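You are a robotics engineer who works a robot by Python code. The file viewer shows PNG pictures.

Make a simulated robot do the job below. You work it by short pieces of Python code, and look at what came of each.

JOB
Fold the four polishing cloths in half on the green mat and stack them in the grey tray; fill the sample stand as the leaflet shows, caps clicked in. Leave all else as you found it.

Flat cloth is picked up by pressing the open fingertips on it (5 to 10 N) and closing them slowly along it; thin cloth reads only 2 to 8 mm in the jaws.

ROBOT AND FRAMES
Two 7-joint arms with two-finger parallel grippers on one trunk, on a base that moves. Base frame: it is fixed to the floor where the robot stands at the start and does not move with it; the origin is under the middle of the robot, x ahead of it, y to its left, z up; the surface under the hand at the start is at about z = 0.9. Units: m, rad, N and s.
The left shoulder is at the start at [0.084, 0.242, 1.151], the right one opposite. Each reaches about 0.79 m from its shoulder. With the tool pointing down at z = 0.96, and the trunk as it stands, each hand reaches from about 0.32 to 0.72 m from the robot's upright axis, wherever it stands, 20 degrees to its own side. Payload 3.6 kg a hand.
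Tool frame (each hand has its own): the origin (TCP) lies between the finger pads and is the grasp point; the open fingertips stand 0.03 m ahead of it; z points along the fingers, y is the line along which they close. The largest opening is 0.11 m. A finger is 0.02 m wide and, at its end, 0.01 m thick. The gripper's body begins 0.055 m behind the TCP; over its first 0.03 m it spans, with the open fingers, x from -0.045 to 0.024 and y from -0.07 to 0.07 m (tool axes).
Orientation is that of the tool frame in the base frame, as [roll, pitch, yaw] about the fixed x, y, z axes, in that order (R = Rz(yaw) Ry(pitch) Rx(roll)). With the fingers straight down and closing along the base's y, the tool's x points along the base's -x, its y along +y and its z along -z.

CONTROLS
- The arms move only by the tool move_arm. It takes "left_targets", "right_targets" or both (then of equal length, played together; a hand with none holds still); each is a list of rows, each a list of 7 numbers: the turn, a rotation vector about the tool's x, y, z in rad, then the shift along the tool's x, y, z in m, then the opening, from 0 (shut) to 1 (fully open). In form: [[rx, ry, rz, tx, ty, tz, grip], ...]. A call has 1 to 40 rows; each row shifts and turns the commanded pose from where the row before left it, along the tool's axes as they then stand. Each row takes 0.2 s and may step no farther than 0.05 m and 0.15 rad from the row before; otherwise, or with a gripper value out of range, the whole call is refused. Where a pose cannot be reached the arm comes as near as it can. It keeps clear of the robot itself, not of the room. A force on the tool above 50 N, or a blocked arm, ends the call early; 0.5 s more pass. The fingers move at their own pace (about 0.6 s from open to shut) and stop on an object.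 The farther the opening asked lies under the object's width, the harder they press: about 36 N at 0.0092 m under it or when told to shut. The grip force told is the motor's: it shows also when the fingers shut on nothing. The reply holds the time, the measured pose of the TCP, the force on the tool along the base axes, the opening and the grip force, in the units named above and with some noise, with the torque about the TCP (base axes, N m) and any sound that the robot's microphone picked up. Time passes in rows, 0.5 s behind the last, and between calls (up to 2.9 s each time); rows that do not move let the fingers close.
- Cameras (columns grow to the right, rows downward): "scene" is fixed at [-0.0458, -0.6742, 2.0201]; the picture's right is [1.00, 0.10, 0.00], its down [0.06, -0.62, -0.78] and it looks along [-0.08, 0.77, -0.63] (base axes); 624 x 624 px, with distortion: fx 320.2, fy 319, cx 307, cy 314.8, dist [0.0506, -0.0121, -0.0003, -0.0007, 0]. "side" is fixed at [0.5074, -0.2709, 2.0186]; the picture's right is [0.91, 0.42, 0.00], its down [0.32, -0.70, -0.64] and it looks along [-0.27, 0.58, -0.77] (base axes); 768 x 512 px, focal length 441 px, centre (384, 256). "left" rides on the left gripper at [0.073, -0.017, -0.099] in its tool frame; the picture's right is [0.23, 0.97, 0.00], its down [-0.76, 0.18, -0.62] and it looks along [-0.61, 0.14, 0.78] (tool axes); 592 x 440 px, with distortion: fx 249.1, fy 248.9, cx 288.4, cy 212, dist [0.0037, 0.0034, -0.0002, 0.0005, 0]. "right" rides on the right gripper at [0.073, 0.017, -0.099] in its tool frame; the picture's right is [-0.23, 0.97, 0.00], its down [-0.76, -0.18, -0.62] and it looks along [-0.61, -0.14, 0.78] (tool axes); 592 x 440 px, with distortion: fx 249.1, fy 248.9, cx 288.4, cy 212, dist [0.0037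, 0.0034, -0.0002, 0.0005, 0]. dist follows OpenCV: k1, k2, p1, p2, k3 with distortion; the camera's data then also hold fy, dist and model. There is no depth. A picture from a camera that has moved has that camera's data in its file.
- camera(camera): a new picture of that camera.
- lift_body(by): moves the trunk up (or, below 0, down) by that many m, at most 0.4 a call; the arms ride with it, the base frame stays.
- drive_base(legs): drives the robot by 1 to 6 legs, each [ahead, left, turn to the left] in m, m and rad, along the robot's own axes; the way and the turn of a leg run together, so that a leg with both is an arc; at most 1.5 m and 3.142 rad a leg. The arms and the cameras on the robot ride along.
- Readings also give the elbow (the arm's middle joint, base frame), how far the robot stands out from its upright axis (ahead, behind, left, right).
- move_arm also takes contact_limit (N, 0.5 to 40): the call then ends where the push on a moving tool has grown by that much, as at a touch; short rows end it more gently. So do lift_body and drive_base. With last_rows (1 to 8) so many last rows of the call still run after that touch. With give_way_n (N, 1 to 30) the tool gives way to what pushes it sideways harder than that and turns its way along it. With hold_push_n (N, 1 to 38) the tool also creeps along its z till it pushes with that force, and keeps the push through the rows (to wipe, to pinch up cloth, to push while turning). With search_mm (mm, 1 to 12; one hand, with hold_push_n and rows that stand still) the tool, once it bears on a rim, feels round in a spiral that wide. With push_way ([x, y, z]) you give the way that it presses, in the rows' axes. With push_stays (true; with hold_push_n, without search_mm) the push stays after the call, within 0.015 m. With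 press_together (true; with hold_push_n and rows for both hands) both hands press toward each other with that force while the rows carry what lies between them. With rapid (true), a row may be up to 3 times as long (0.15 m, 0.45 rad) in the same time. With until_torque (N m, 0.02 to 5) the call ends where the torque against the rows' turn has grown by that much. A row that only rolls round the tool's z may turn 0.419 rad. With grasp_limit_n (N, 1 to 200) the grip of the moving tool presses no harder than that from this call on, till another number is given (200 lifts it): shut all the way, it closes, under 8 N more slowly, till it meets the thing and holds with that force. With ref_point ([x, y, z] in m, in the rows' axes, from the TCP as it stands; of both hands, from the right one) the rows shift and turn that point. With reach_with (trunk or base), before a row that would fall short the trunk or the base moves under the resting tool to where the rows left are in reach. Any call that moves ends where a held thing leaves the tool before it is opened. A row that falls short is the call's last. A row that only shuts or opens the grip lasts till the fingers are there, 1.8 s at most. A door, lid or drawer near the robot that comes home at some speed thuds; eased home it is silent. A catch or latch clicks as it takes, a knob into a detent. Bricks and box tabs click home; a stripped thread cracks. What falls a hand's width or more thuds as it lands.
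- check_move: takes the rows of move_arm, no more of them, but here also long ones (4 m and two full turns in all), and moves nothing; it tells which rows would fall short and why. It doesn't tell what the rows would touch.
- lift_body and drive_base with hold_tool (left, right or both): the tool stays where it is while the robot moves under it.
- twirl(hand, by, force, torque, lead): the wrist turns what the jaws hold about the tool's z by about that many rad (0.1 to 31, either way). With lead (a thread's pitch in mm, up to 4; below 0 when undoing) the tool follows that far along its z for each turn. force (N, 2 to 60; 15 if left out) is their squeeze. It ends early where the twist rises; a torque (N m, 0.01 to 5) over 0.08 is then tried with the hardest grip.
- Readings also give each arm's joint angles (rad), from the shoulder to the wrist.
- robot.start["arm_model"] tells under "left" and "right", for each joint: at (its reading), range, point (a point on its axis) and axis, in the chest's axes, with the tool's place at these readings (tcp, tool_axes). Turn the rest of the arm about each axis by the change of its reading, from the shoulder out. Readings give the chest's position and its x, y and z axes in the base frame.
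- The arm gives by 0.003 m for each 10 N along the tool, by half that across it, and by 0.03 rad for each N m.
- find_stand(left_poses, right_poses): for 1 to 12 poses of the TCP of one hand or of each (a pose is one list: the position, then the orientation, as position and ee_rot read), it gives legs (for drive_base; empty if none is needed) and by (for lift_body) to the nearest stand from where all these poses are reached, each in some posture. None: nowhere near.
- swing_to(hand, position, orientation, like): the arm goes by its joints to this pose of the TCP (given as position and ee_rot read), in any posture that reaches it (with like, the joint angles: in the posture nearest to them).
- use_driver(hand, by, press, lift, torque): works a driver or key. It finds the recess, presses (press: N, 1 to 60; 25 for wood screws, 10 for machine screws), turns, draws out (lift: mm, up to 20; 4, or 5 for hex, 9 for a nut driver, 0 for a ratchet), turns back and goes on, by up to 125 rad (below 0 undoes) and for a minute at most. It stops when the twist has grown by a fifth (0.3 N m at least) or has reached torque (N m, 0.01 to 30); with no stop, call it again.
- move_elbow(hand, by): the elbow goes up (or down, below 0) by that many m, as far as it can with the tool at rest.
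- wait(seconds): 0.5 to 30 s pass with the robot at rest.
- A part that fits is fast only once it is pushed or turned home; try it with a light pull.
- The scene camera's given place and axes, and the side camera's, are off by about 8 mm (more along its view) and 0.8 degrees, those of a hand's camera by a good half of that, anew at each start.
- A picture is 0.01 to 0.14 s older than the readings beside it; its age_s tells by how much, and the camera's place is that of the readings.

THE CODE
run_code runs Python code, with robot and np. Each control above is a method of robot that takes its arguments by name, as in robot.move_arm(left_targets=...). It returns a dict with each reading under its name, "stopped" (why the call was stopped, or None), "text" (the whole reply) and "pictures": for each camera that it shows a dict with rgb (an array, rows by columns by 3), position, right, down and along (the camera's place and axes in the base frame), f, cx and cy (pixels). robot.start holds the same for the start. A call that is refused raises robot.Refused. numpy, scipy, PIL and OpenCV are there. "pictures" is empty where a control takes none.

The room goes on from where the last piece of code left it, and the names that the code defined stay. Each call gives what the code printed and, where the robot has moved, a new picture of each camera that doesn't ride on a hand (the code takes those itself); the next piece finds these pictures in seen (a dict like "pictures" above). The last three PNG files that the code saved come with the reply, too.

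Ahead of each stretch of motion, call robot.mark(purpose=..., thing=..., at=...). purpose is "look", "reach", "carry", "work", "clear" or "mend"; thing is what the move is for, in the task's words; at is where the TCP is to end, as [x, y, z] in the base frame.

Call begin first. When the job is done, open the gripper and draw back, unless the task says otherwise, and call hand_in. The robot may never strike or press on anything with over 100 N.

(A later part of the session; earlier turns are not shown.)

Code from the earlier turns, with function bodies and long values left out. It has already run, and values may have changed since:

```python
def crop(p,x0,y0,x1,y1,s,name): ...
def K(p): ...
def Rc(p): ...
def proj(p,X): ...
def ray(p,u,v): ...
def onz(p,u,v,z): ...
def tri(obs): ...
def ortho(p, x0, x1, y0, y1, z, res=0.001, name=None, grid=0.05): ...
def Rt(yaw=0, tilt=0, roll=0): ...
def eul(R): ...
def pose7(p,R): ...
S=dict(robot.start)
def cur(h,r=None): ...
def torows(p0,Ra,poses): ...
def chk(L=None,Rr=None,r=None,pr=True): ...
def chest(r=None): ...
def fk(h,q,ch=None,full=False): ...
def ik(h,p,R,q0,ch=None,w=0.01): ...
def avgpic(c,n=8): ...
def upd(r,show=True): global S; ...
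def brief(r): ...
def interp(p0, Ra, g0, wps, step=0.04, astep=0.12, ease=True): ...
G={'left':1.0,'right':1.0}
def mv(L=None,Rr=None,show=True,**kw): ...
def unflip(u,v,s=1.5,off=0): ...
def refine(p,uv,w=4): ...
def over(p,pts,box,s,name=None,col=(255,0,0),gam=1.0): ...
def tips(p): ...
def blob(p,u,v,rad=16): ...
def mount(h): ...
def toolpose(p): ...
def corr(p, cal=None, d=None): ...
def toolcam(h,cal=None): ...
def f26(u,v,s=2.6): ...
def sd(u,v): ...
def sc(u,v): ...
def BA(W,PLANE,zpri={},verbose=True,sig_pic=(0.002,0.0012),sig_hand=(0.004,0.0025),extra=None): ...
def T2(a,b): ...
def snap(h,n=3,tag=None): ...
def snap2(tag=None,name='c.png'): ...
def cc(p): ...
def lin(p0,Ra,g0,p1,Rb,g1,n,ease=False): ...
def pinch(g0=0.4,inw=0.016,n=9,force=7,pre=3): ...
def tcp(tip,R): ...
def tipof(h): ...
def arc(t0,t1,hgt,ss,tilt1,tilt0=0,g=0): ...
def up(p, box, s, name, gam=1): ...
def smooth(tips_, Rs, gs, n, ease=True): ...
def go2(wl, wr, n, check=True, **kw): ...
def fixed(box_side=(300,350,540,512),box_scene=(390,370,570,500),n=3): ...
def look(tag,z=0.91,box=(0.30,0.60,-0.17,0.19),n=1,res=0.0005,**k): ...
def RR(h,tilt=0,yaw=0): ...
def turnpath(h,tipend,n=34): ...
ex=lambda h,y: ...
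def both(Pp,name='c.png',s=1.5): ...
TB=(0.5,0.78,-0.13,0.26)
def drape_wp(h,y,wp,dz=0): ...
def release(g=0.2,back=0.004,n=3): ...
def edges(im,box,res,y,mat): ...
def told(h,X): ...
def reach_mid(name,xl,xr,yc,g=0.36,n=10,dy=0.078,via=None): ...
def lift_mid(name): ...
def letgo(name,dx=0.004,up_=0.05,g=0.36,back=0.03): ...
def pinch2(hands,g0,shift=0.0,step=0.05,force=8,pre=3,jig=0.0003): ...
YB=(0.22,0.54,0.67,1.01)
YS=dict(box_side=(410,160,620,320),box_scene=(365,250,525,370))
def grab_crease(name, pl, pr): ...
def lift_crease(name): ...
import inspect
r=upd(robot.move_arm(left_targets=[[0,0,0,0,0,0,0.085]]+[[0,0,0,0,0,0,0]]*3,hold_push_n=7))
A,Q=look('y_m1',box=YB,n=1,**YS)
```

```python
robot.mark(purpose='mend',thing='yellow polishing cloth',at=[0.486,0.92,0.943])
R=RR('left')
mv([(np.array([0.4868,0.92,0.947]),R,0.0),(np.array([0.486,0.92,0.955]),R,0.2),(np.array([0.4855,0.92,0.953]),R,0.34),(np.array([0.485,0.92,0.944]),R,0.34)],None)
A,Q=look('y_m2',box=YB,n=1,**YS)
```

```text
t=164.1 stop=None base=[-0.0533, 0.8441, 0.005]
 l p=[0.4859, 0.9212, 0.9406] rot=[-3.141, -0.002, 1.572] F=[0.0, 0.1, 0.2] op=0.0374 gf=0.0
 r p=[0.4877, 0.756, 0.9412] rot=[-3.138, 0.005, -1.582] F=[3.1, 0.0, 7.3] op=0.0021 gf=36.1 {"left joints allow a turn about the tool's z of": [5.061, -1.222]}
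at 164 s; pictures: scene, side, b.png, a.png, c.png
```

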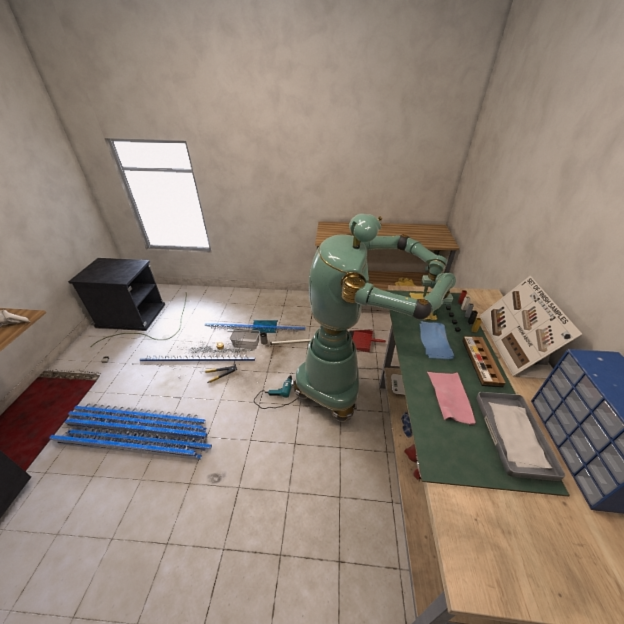

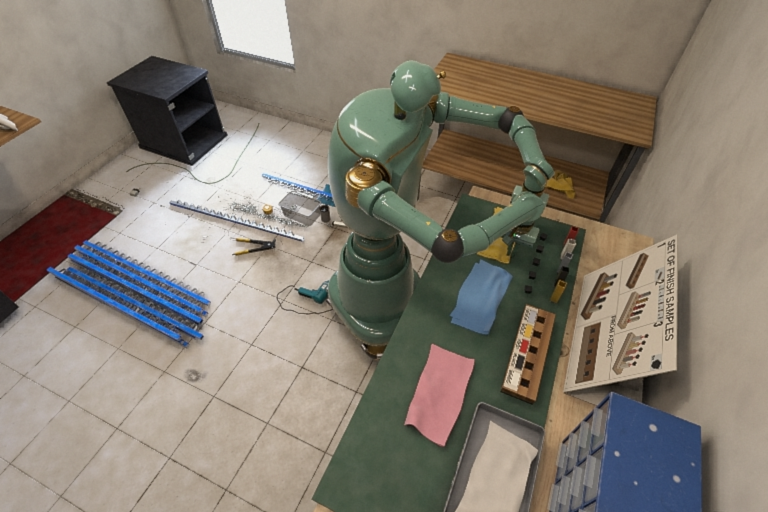

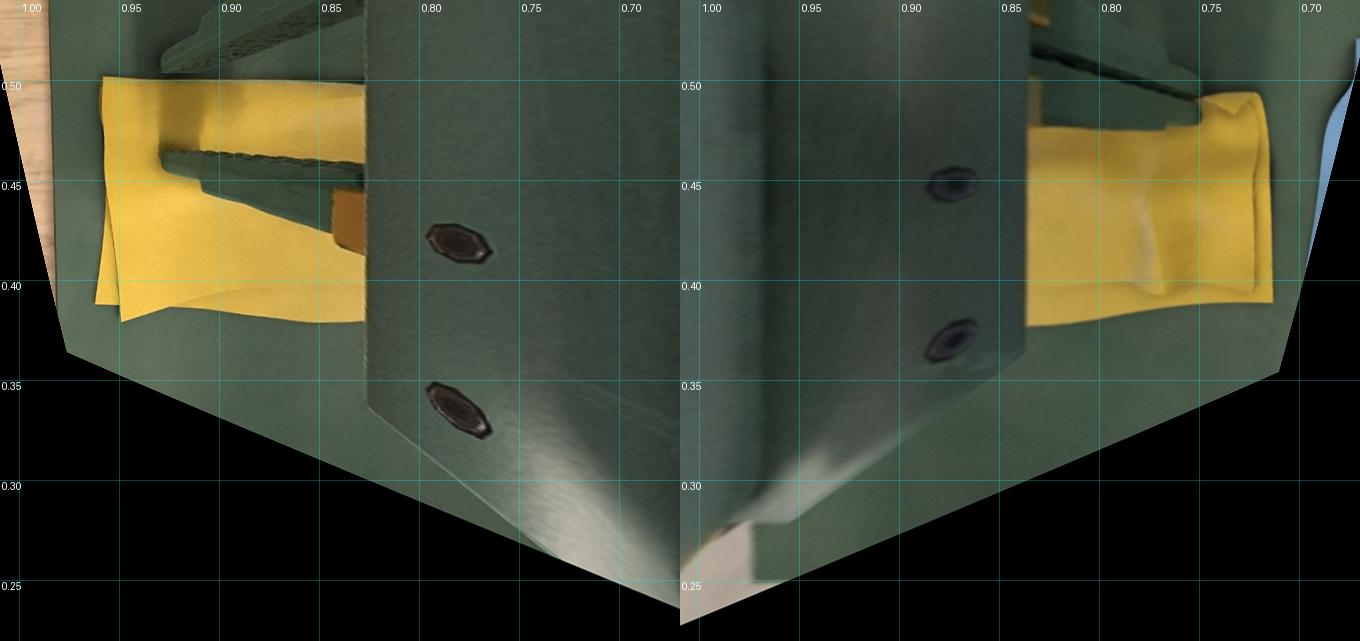

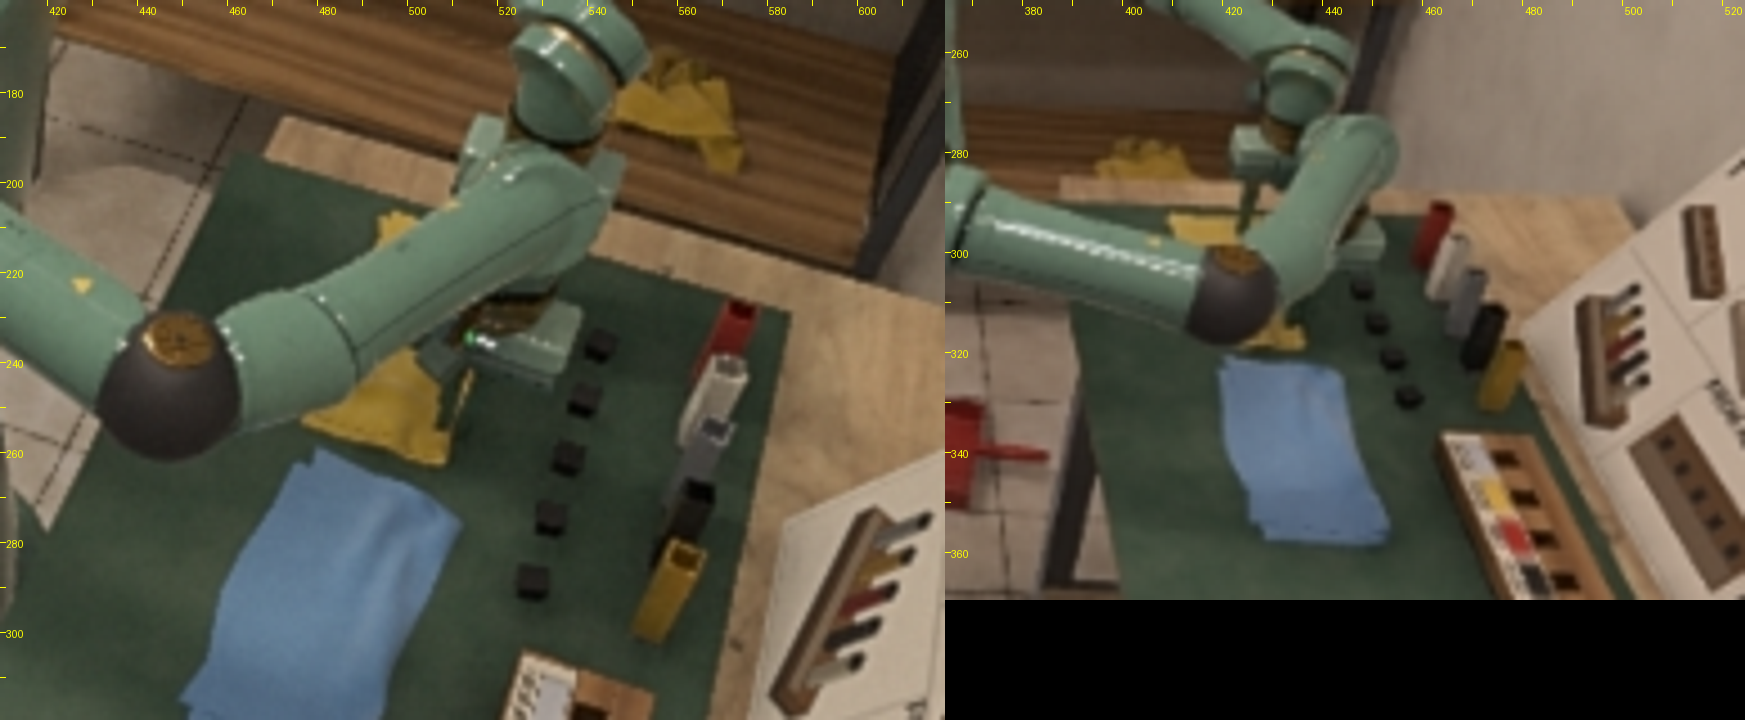

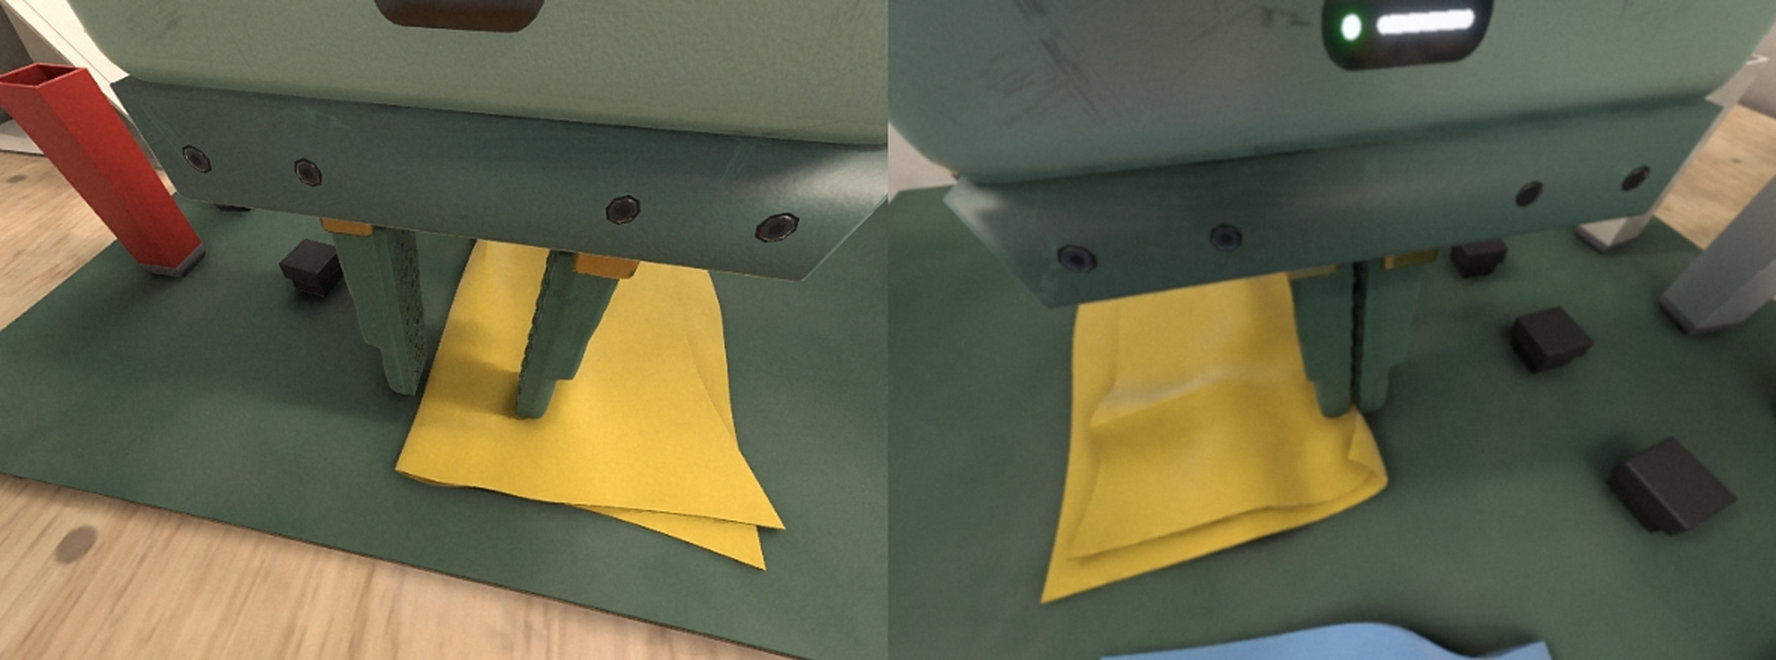

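```python
robot.mark(purpose='mend',thing='yellow polishing cloth',at=[0.477,0.92,0.938])
g0=0.34; n=7
gs=list(np.linspace(g0,0.08,n)[1:])+[0]
rows=[[0,0,0,0,0.002,0,g0]]*2+[[0,0,0,0,0,0,g0]]*2; gp=g0
for x in gs:
    rows.append([0,0,0,0,-0.012*(gp-x)/g0,0,float(x)]); gp=x
rows+=[[0]*7]*2
r=upd(robot.move_arm(left_targets=rows,hold_push_n=8)); G['left']=0
A,Q=look('y_m3',box=YB,n=1,**YS)
```

```text
t=167.2 stop=None base=[-0.0533, 0.8441, 0.005]
 l p=[0.4805, 0.9208, 0.9377] rot=[3.137, 0.003, 1.571] F=[5.2, -2.5, 6.9] op=0.0024 gf=9.4
 r p=[0.4875, 0.7559, 0.9412] rot=[-3.138, 0.005, -1.582] F=[2.5, 1.1, 7.6] op=0.0021 gf=35.7 {'left_mean force': [5.55, -2.49, 8.0], 'right_mean force': [2.58, 1.19, 7.3], "left joints allow a turn about the tool's z of": [5.236, -1.222]}
at 167 s; pictures: scene, side, b.png, a.png, c.png
```

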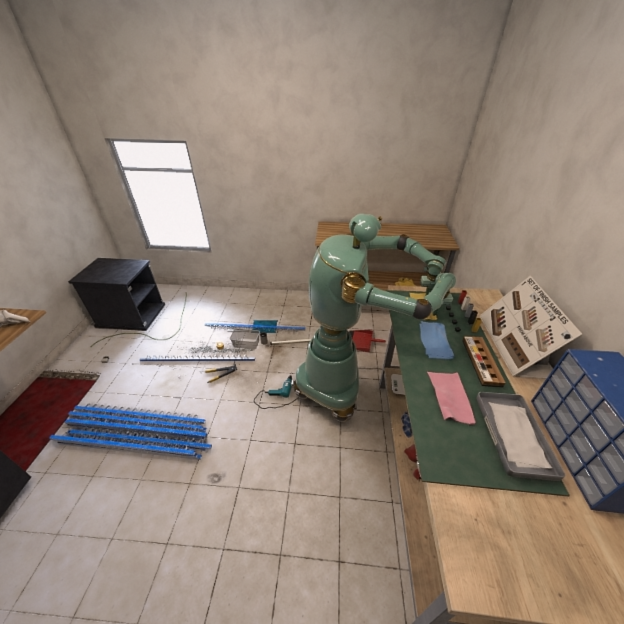

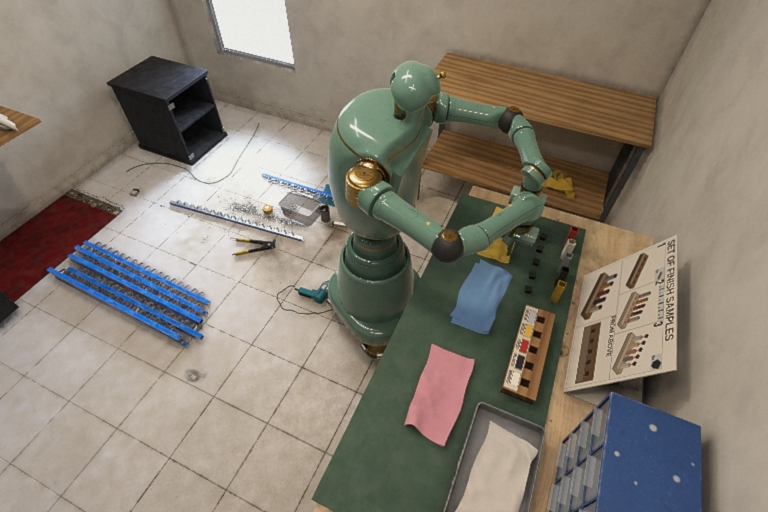

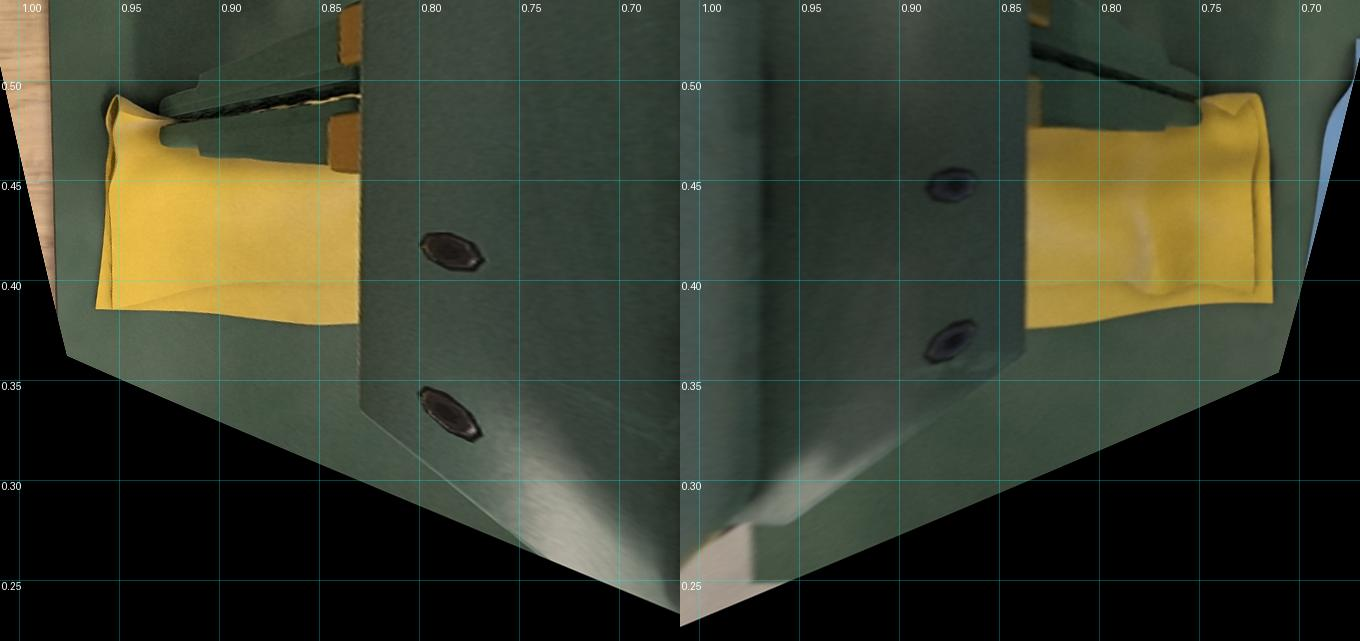

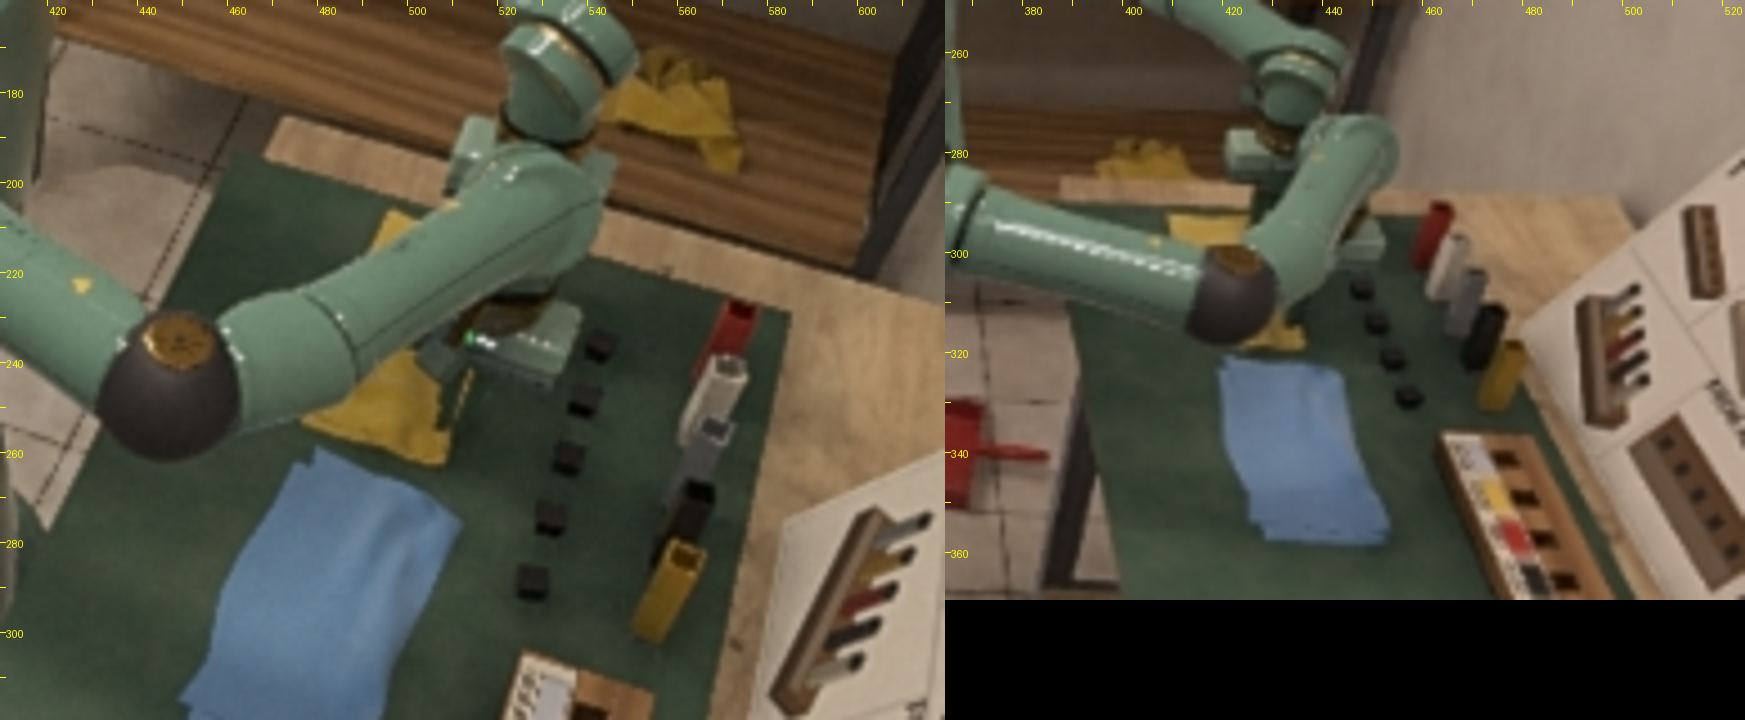

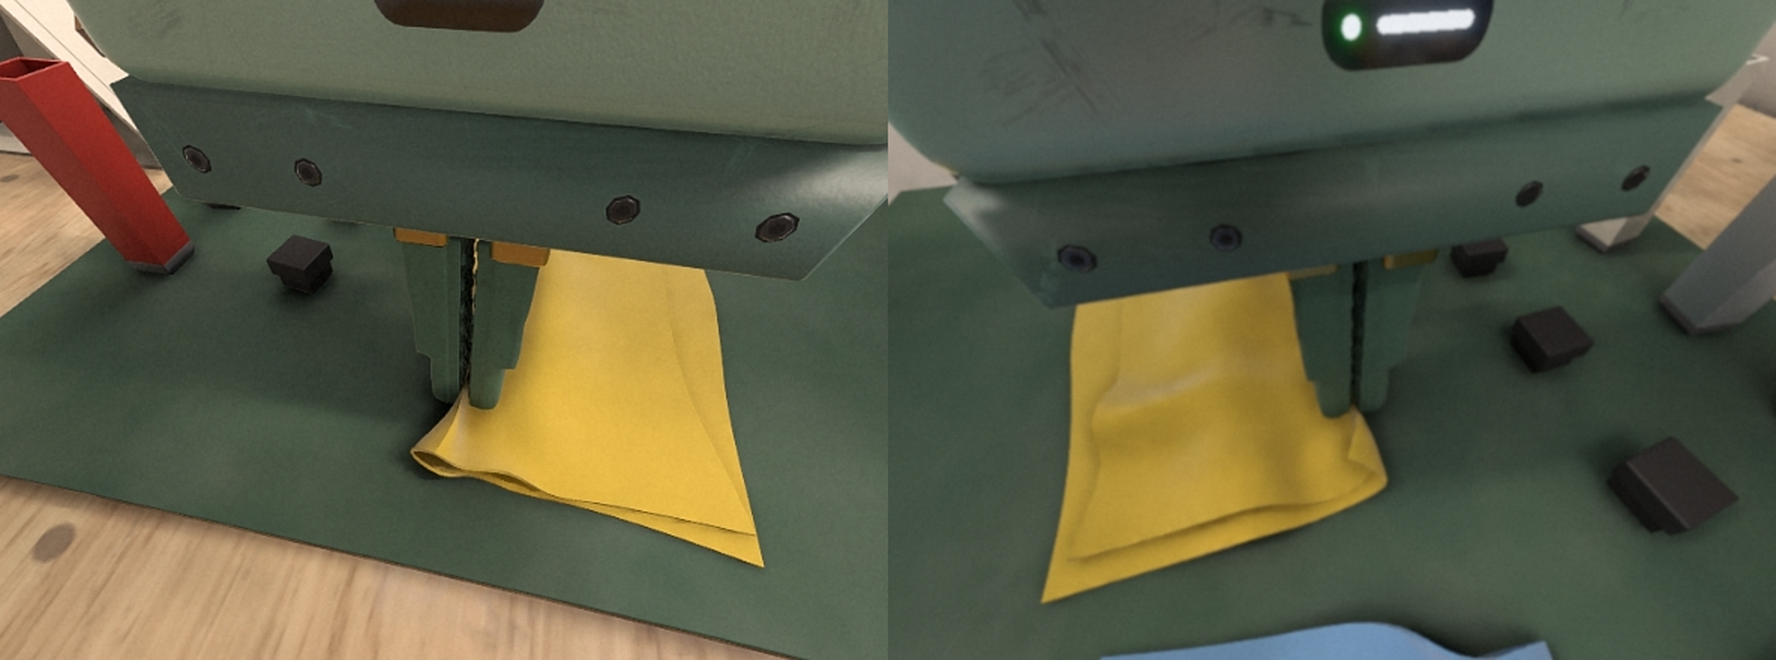

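```python
r=lift_crease('yellow polishing cloth')
A,Q=look('y_up',box=YB,n=2,**YS)
```

```text
t=169.5 stop=None base=[-0.0533, 0.8441, 0.005]
 l p=[0.4874, 0.9194, 1.0987] rot=[3.082, -0.005, 1.571] F=[-0.2, 0.0, 0.1] op=0.0024 gf=10.1
 r p=[0.488, 0.7572, 1.102] rot=[-3.077, -0.005, -1.564] F=[-0.3, 0.1, 0.0] op=0.0021 gf=35.9 {"left joints allow a turn about the tool's z of": [4.887, -1.396], "right joints allow a turn about the tool's z of": [1.396, -4.887]}
at 171 s; pictures: scene, side, b.png, a.png, c.png
```

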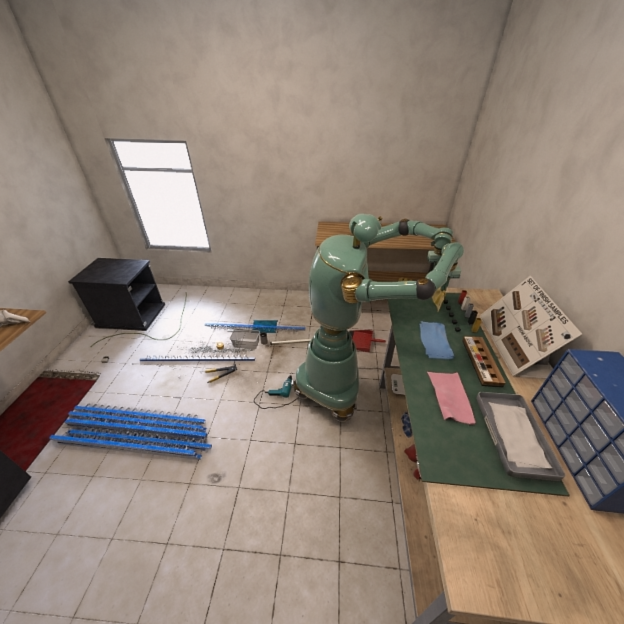

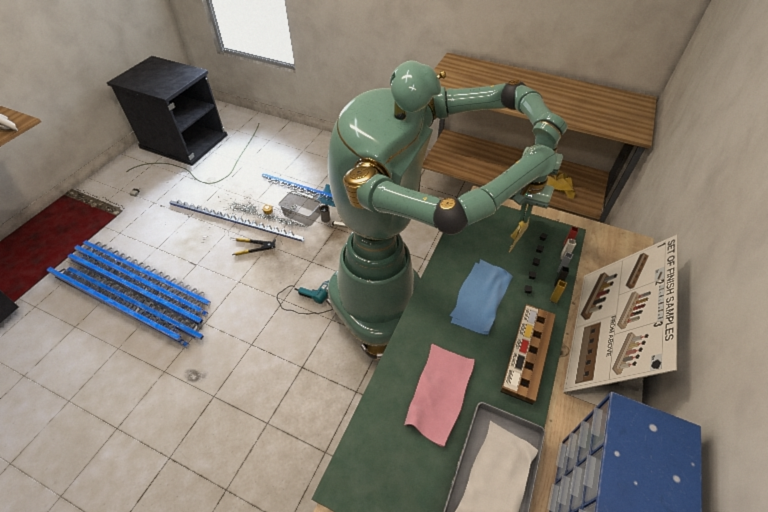

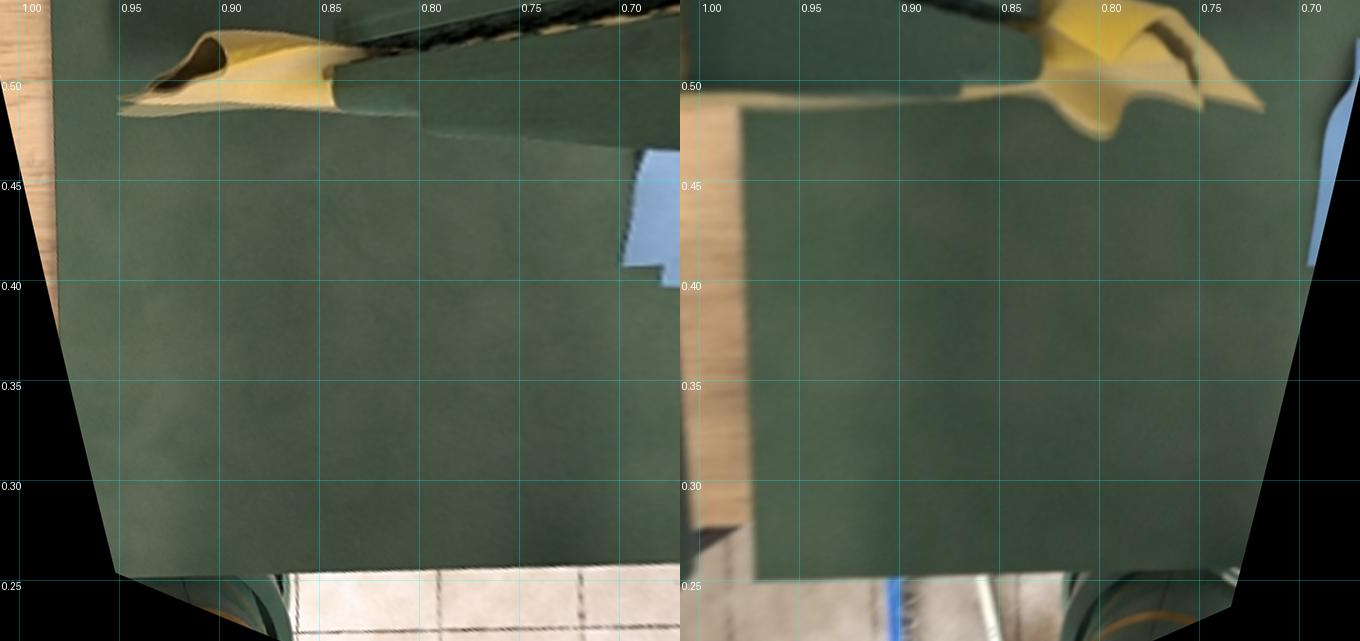

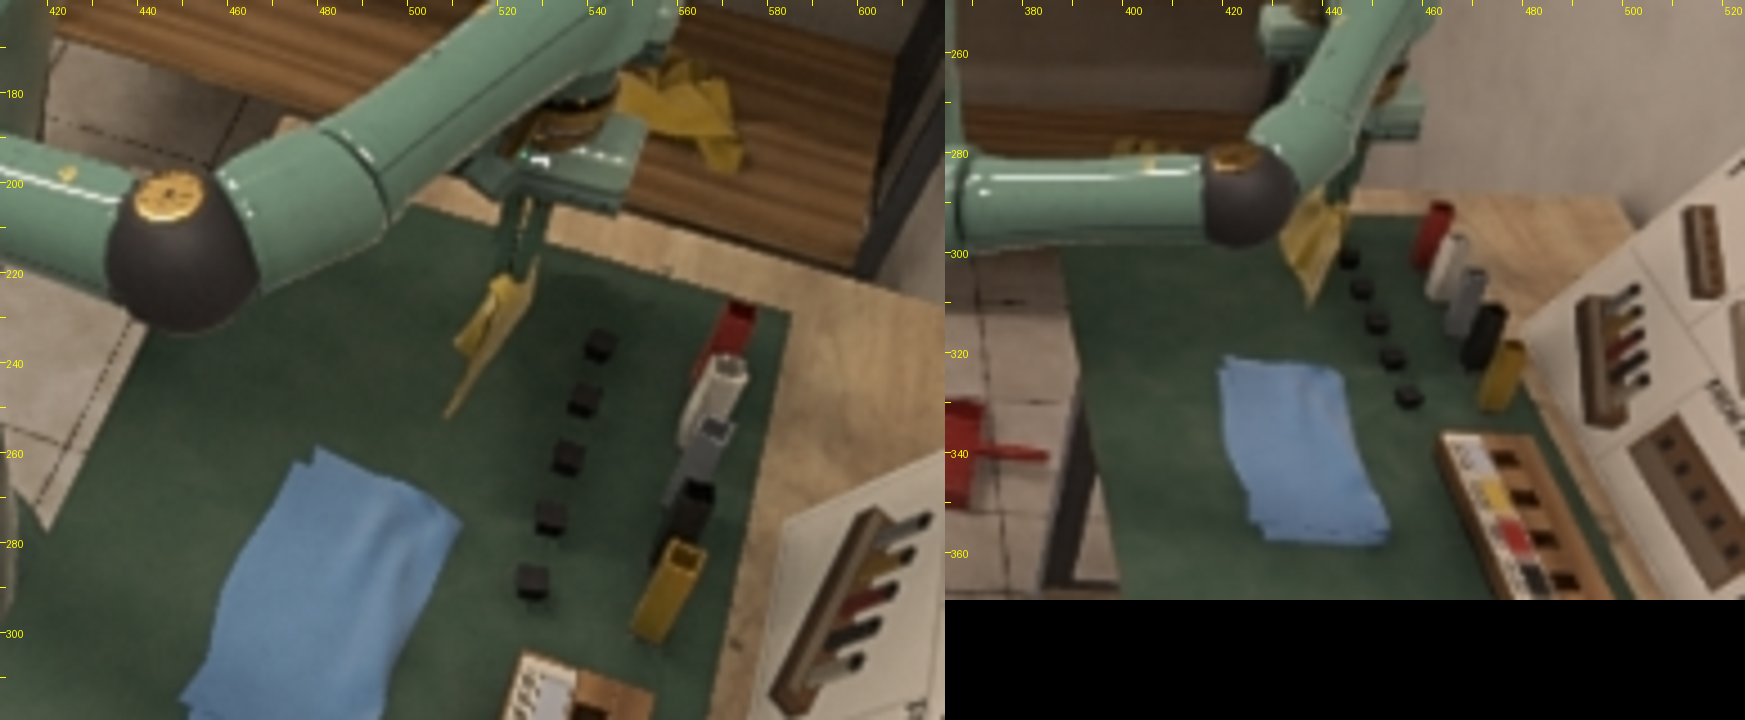

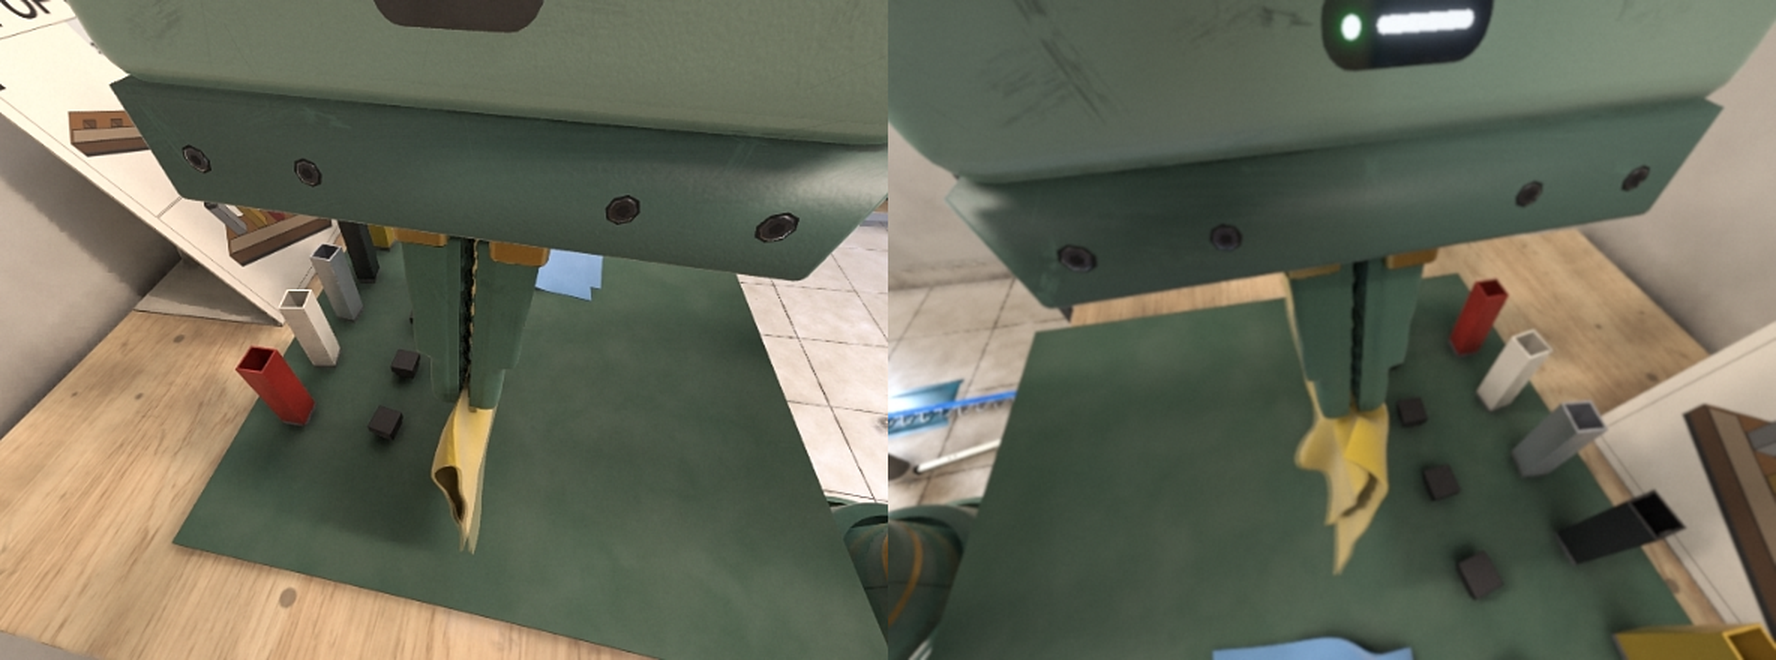

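```python
sd=corr(Q['side']); rc=cc(A['right']); lc=cc(A['left'])
for (u,v),(U,V) in [((1337,572),(445,418)),((1327,523),(462,358))]:
    print(tri([(rc,*unflip(u,v,888)),(sd,410+U/4.5-.5,160+V/4.5-.5)]))
over(A['right'],[],(240,30,360,190),6,'b.png'); over(A['left'],[],(230,50,350,210),6,'c.png')
```

```text
(array([0.51513626, 0.5195983 , 1.20873511]), [array([-10590. , -10438.9]), array([15.5, -5.9])])
(array([0.5036695 , 0.56126189, 1.20582848]), [array([-10590. , -10438.9]), array([11. , -4.5])])
at 171 s; pictures: b.png, c.png
```

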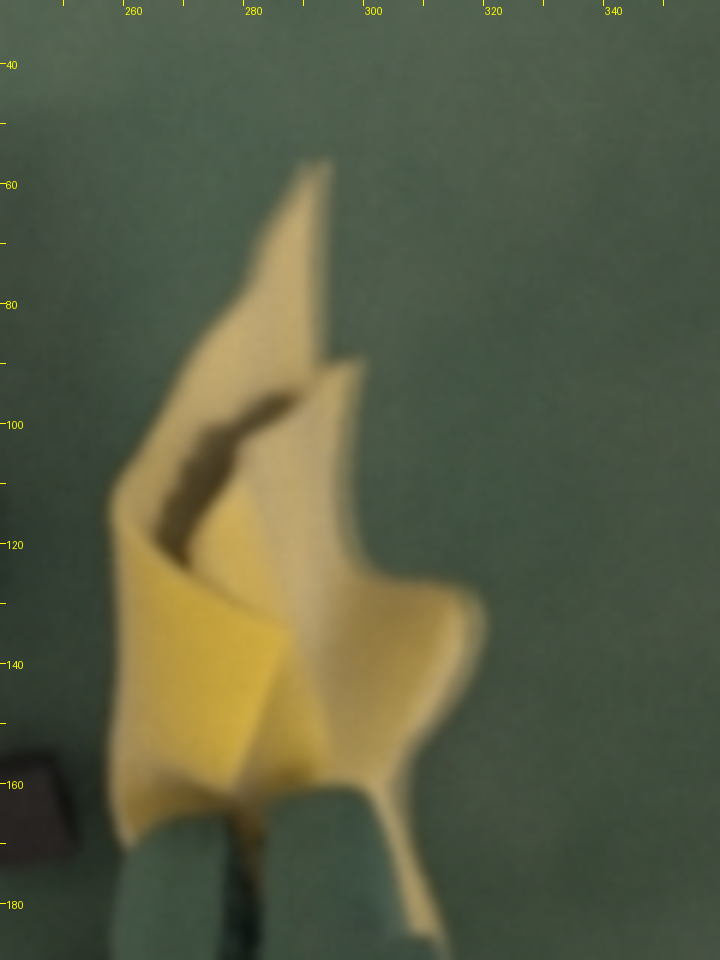

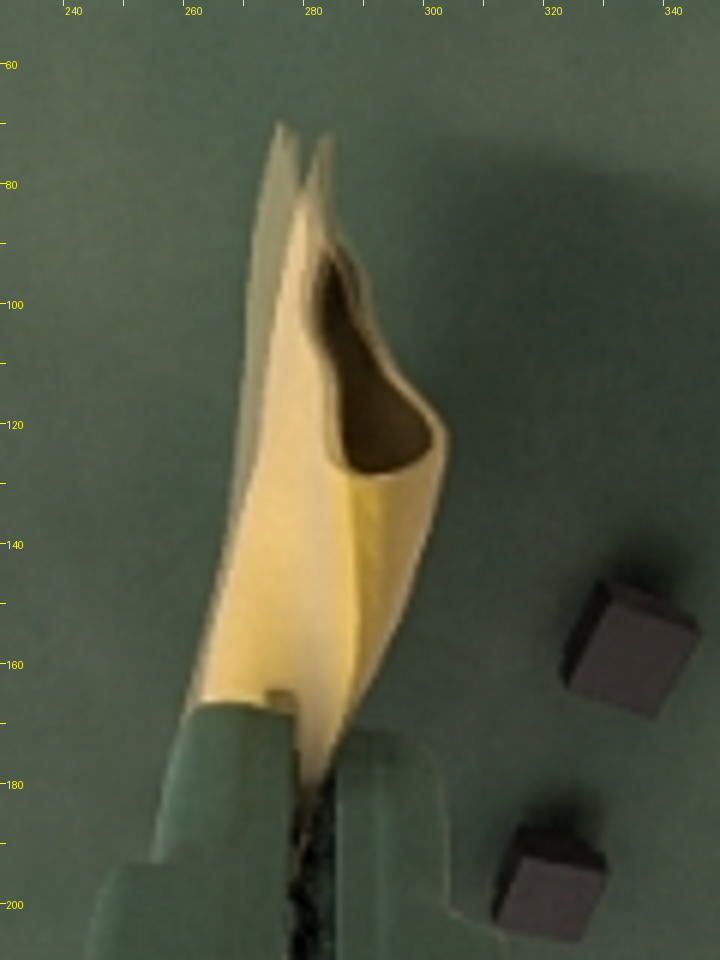

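```python
for (u,v),(U,V) in [((292.5,56),(445,418)),((299,89.5),(462,358))]:
    print(tri([(rc,u,v),(sd,410+U/4.5-.5,160+V/4.5-.5)]))
over(Q['side'],[],(490,200,550,265),14,'a.png',gam=.8)
over(Q['scene'],[],(415,275,465,325),16,'b.png',gam=.8)
```

```text
(array([0.48058877, 0.71139988, 0.96553256]), [array([ 1.2, -0.5]), array([0.3, 0.1])])
(array([0.47749137, 0.72661385, 1.01161836]), [array([ 0.9, -0.4]), array([0.2, 0.1])])
at 171 s; pictures: a.png, b.png
```

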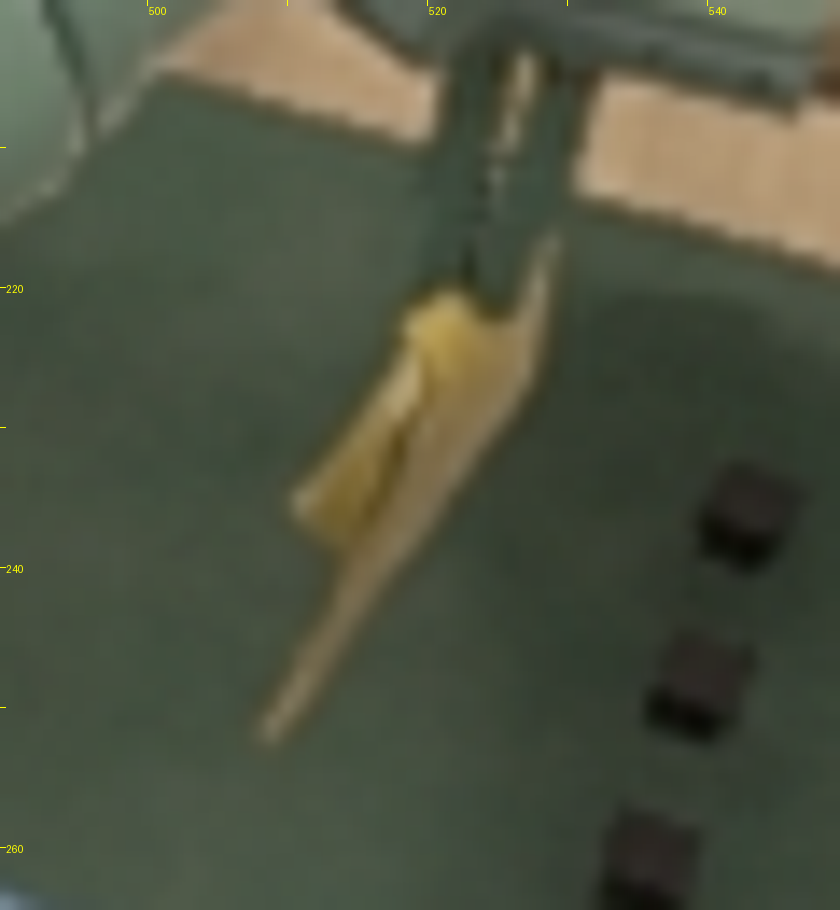

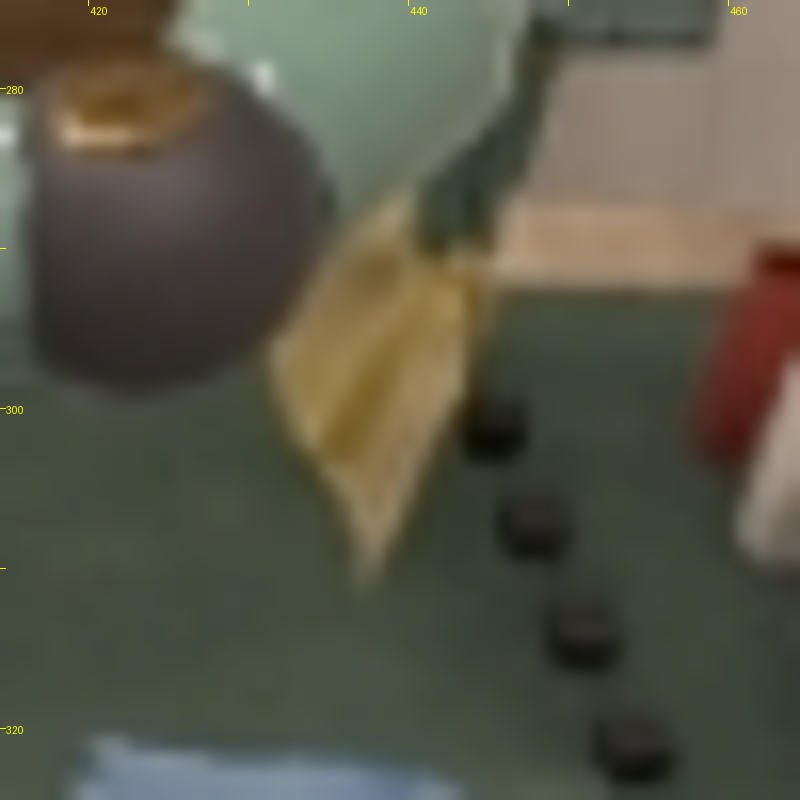

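```python
sc=corr(Q['scene'])
print(tri([(rc,320,133),(sd,510.3,235.3),(sc,431.3,297)]))
print(tri([(rc,292.5,56),(sd,508.3,252.3),(sc,437,311)]))
for z in (0.97,0.98,0.99,1.0,1.01):
    X=onz(rc,299,89.5,z); print(np.round(X,4),proj(sd,X),proj(sc,X))
for z in (0.96,0.97,0.98):
    print(onz(lc,276,69.5,z),onz(lc,284,71.5,z))
```

```text
(array([0.46120433, 0.76743629, 1.00046797]), [array([9.9, 1.8]), array([-0.4, -4.1]), array([2.5, 2.8])])
(array([0.47859008, 0.71239231, 0.96652179]), [array([3.9, 0.4]), array([-0.1, -0.5]), array([0.7, 0.4])])
[0.4811 0.7357 0.97  ] [[511.22159851 246.36713604]] [[437.51314978 308.21305129]]
[0.4804 0.7335 0.98  ] [[511.54360324 244.66862583]] [[437.93547176 306.95515928]]
[0.4797 0.7314 0.99  ] [[511.86967691 242.94865283]] [[438.36199643 305.68531487]]
[0.479  0.7292 1.    ] [[512.19989712 241.20680763]] [[438.79278819 304.40334095]]
[0.4783 0.7271 1.01  ] [[512.53434349 239.44267034]] [[439.22791276 303.10905677]]
[0.48026839 0.9597525  0.96      ] [0.4870075  0.95970932 0.96      ]
[0.47974945 0.96126238 0.97      ] [0.48619997 0.96122105 0.97      ]
[0.47923052 0.96277226 0.98      ] [0.48539243 0.96273278 0.98      ]
at 171 s; pictures: none, as the robot has not moved
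```

```python
def drive_to(x,y,th=0.0,**k):
    bx,by,bh=S['robot x, y, heading']; dx,dy=x-bx,y-by
    m=bh+(th-bh)/2
    return upd(robot.drive_base(legs=[[dx*np.cos(m)+dy*np.sin(m),-dx*np.sin(m)+dy*np.cos(m),th-bh]],**k))
robot.mark(purpose='carry',thing='yellow polishing cloth',at=[0.515,0.152,1.10])
r=drive_to(-0.025,0.077,0.0)
print(TB)
TS=dict(box_side=(380,360,600,512),box_scene=(430,350,610,500))
A,Q=look('y_tr0',z=0.912,box=TB,n=2,**TS)
```

```text
t=175.4 stop=None base=[-0.0238, 0.1271, 0.018]
 l p=[0.5204, 0.2052, 1.0981] rot=[3.082, -0.005, 1.581] F=[-0.1, 0.0, 0.1] op=0.0024 gf=9.7
 r p=[0.5232, 0.0428, 1.1015] rot=[-3.077, -0.005, -1.552] F=[-0.4, -0.1, 0.2] op=0.0021 gf=35.9 
(0.5, 0.78, -0.13, 0.26)
at 176 s; pictures: scene, side, b.png, a.png, c.png
```

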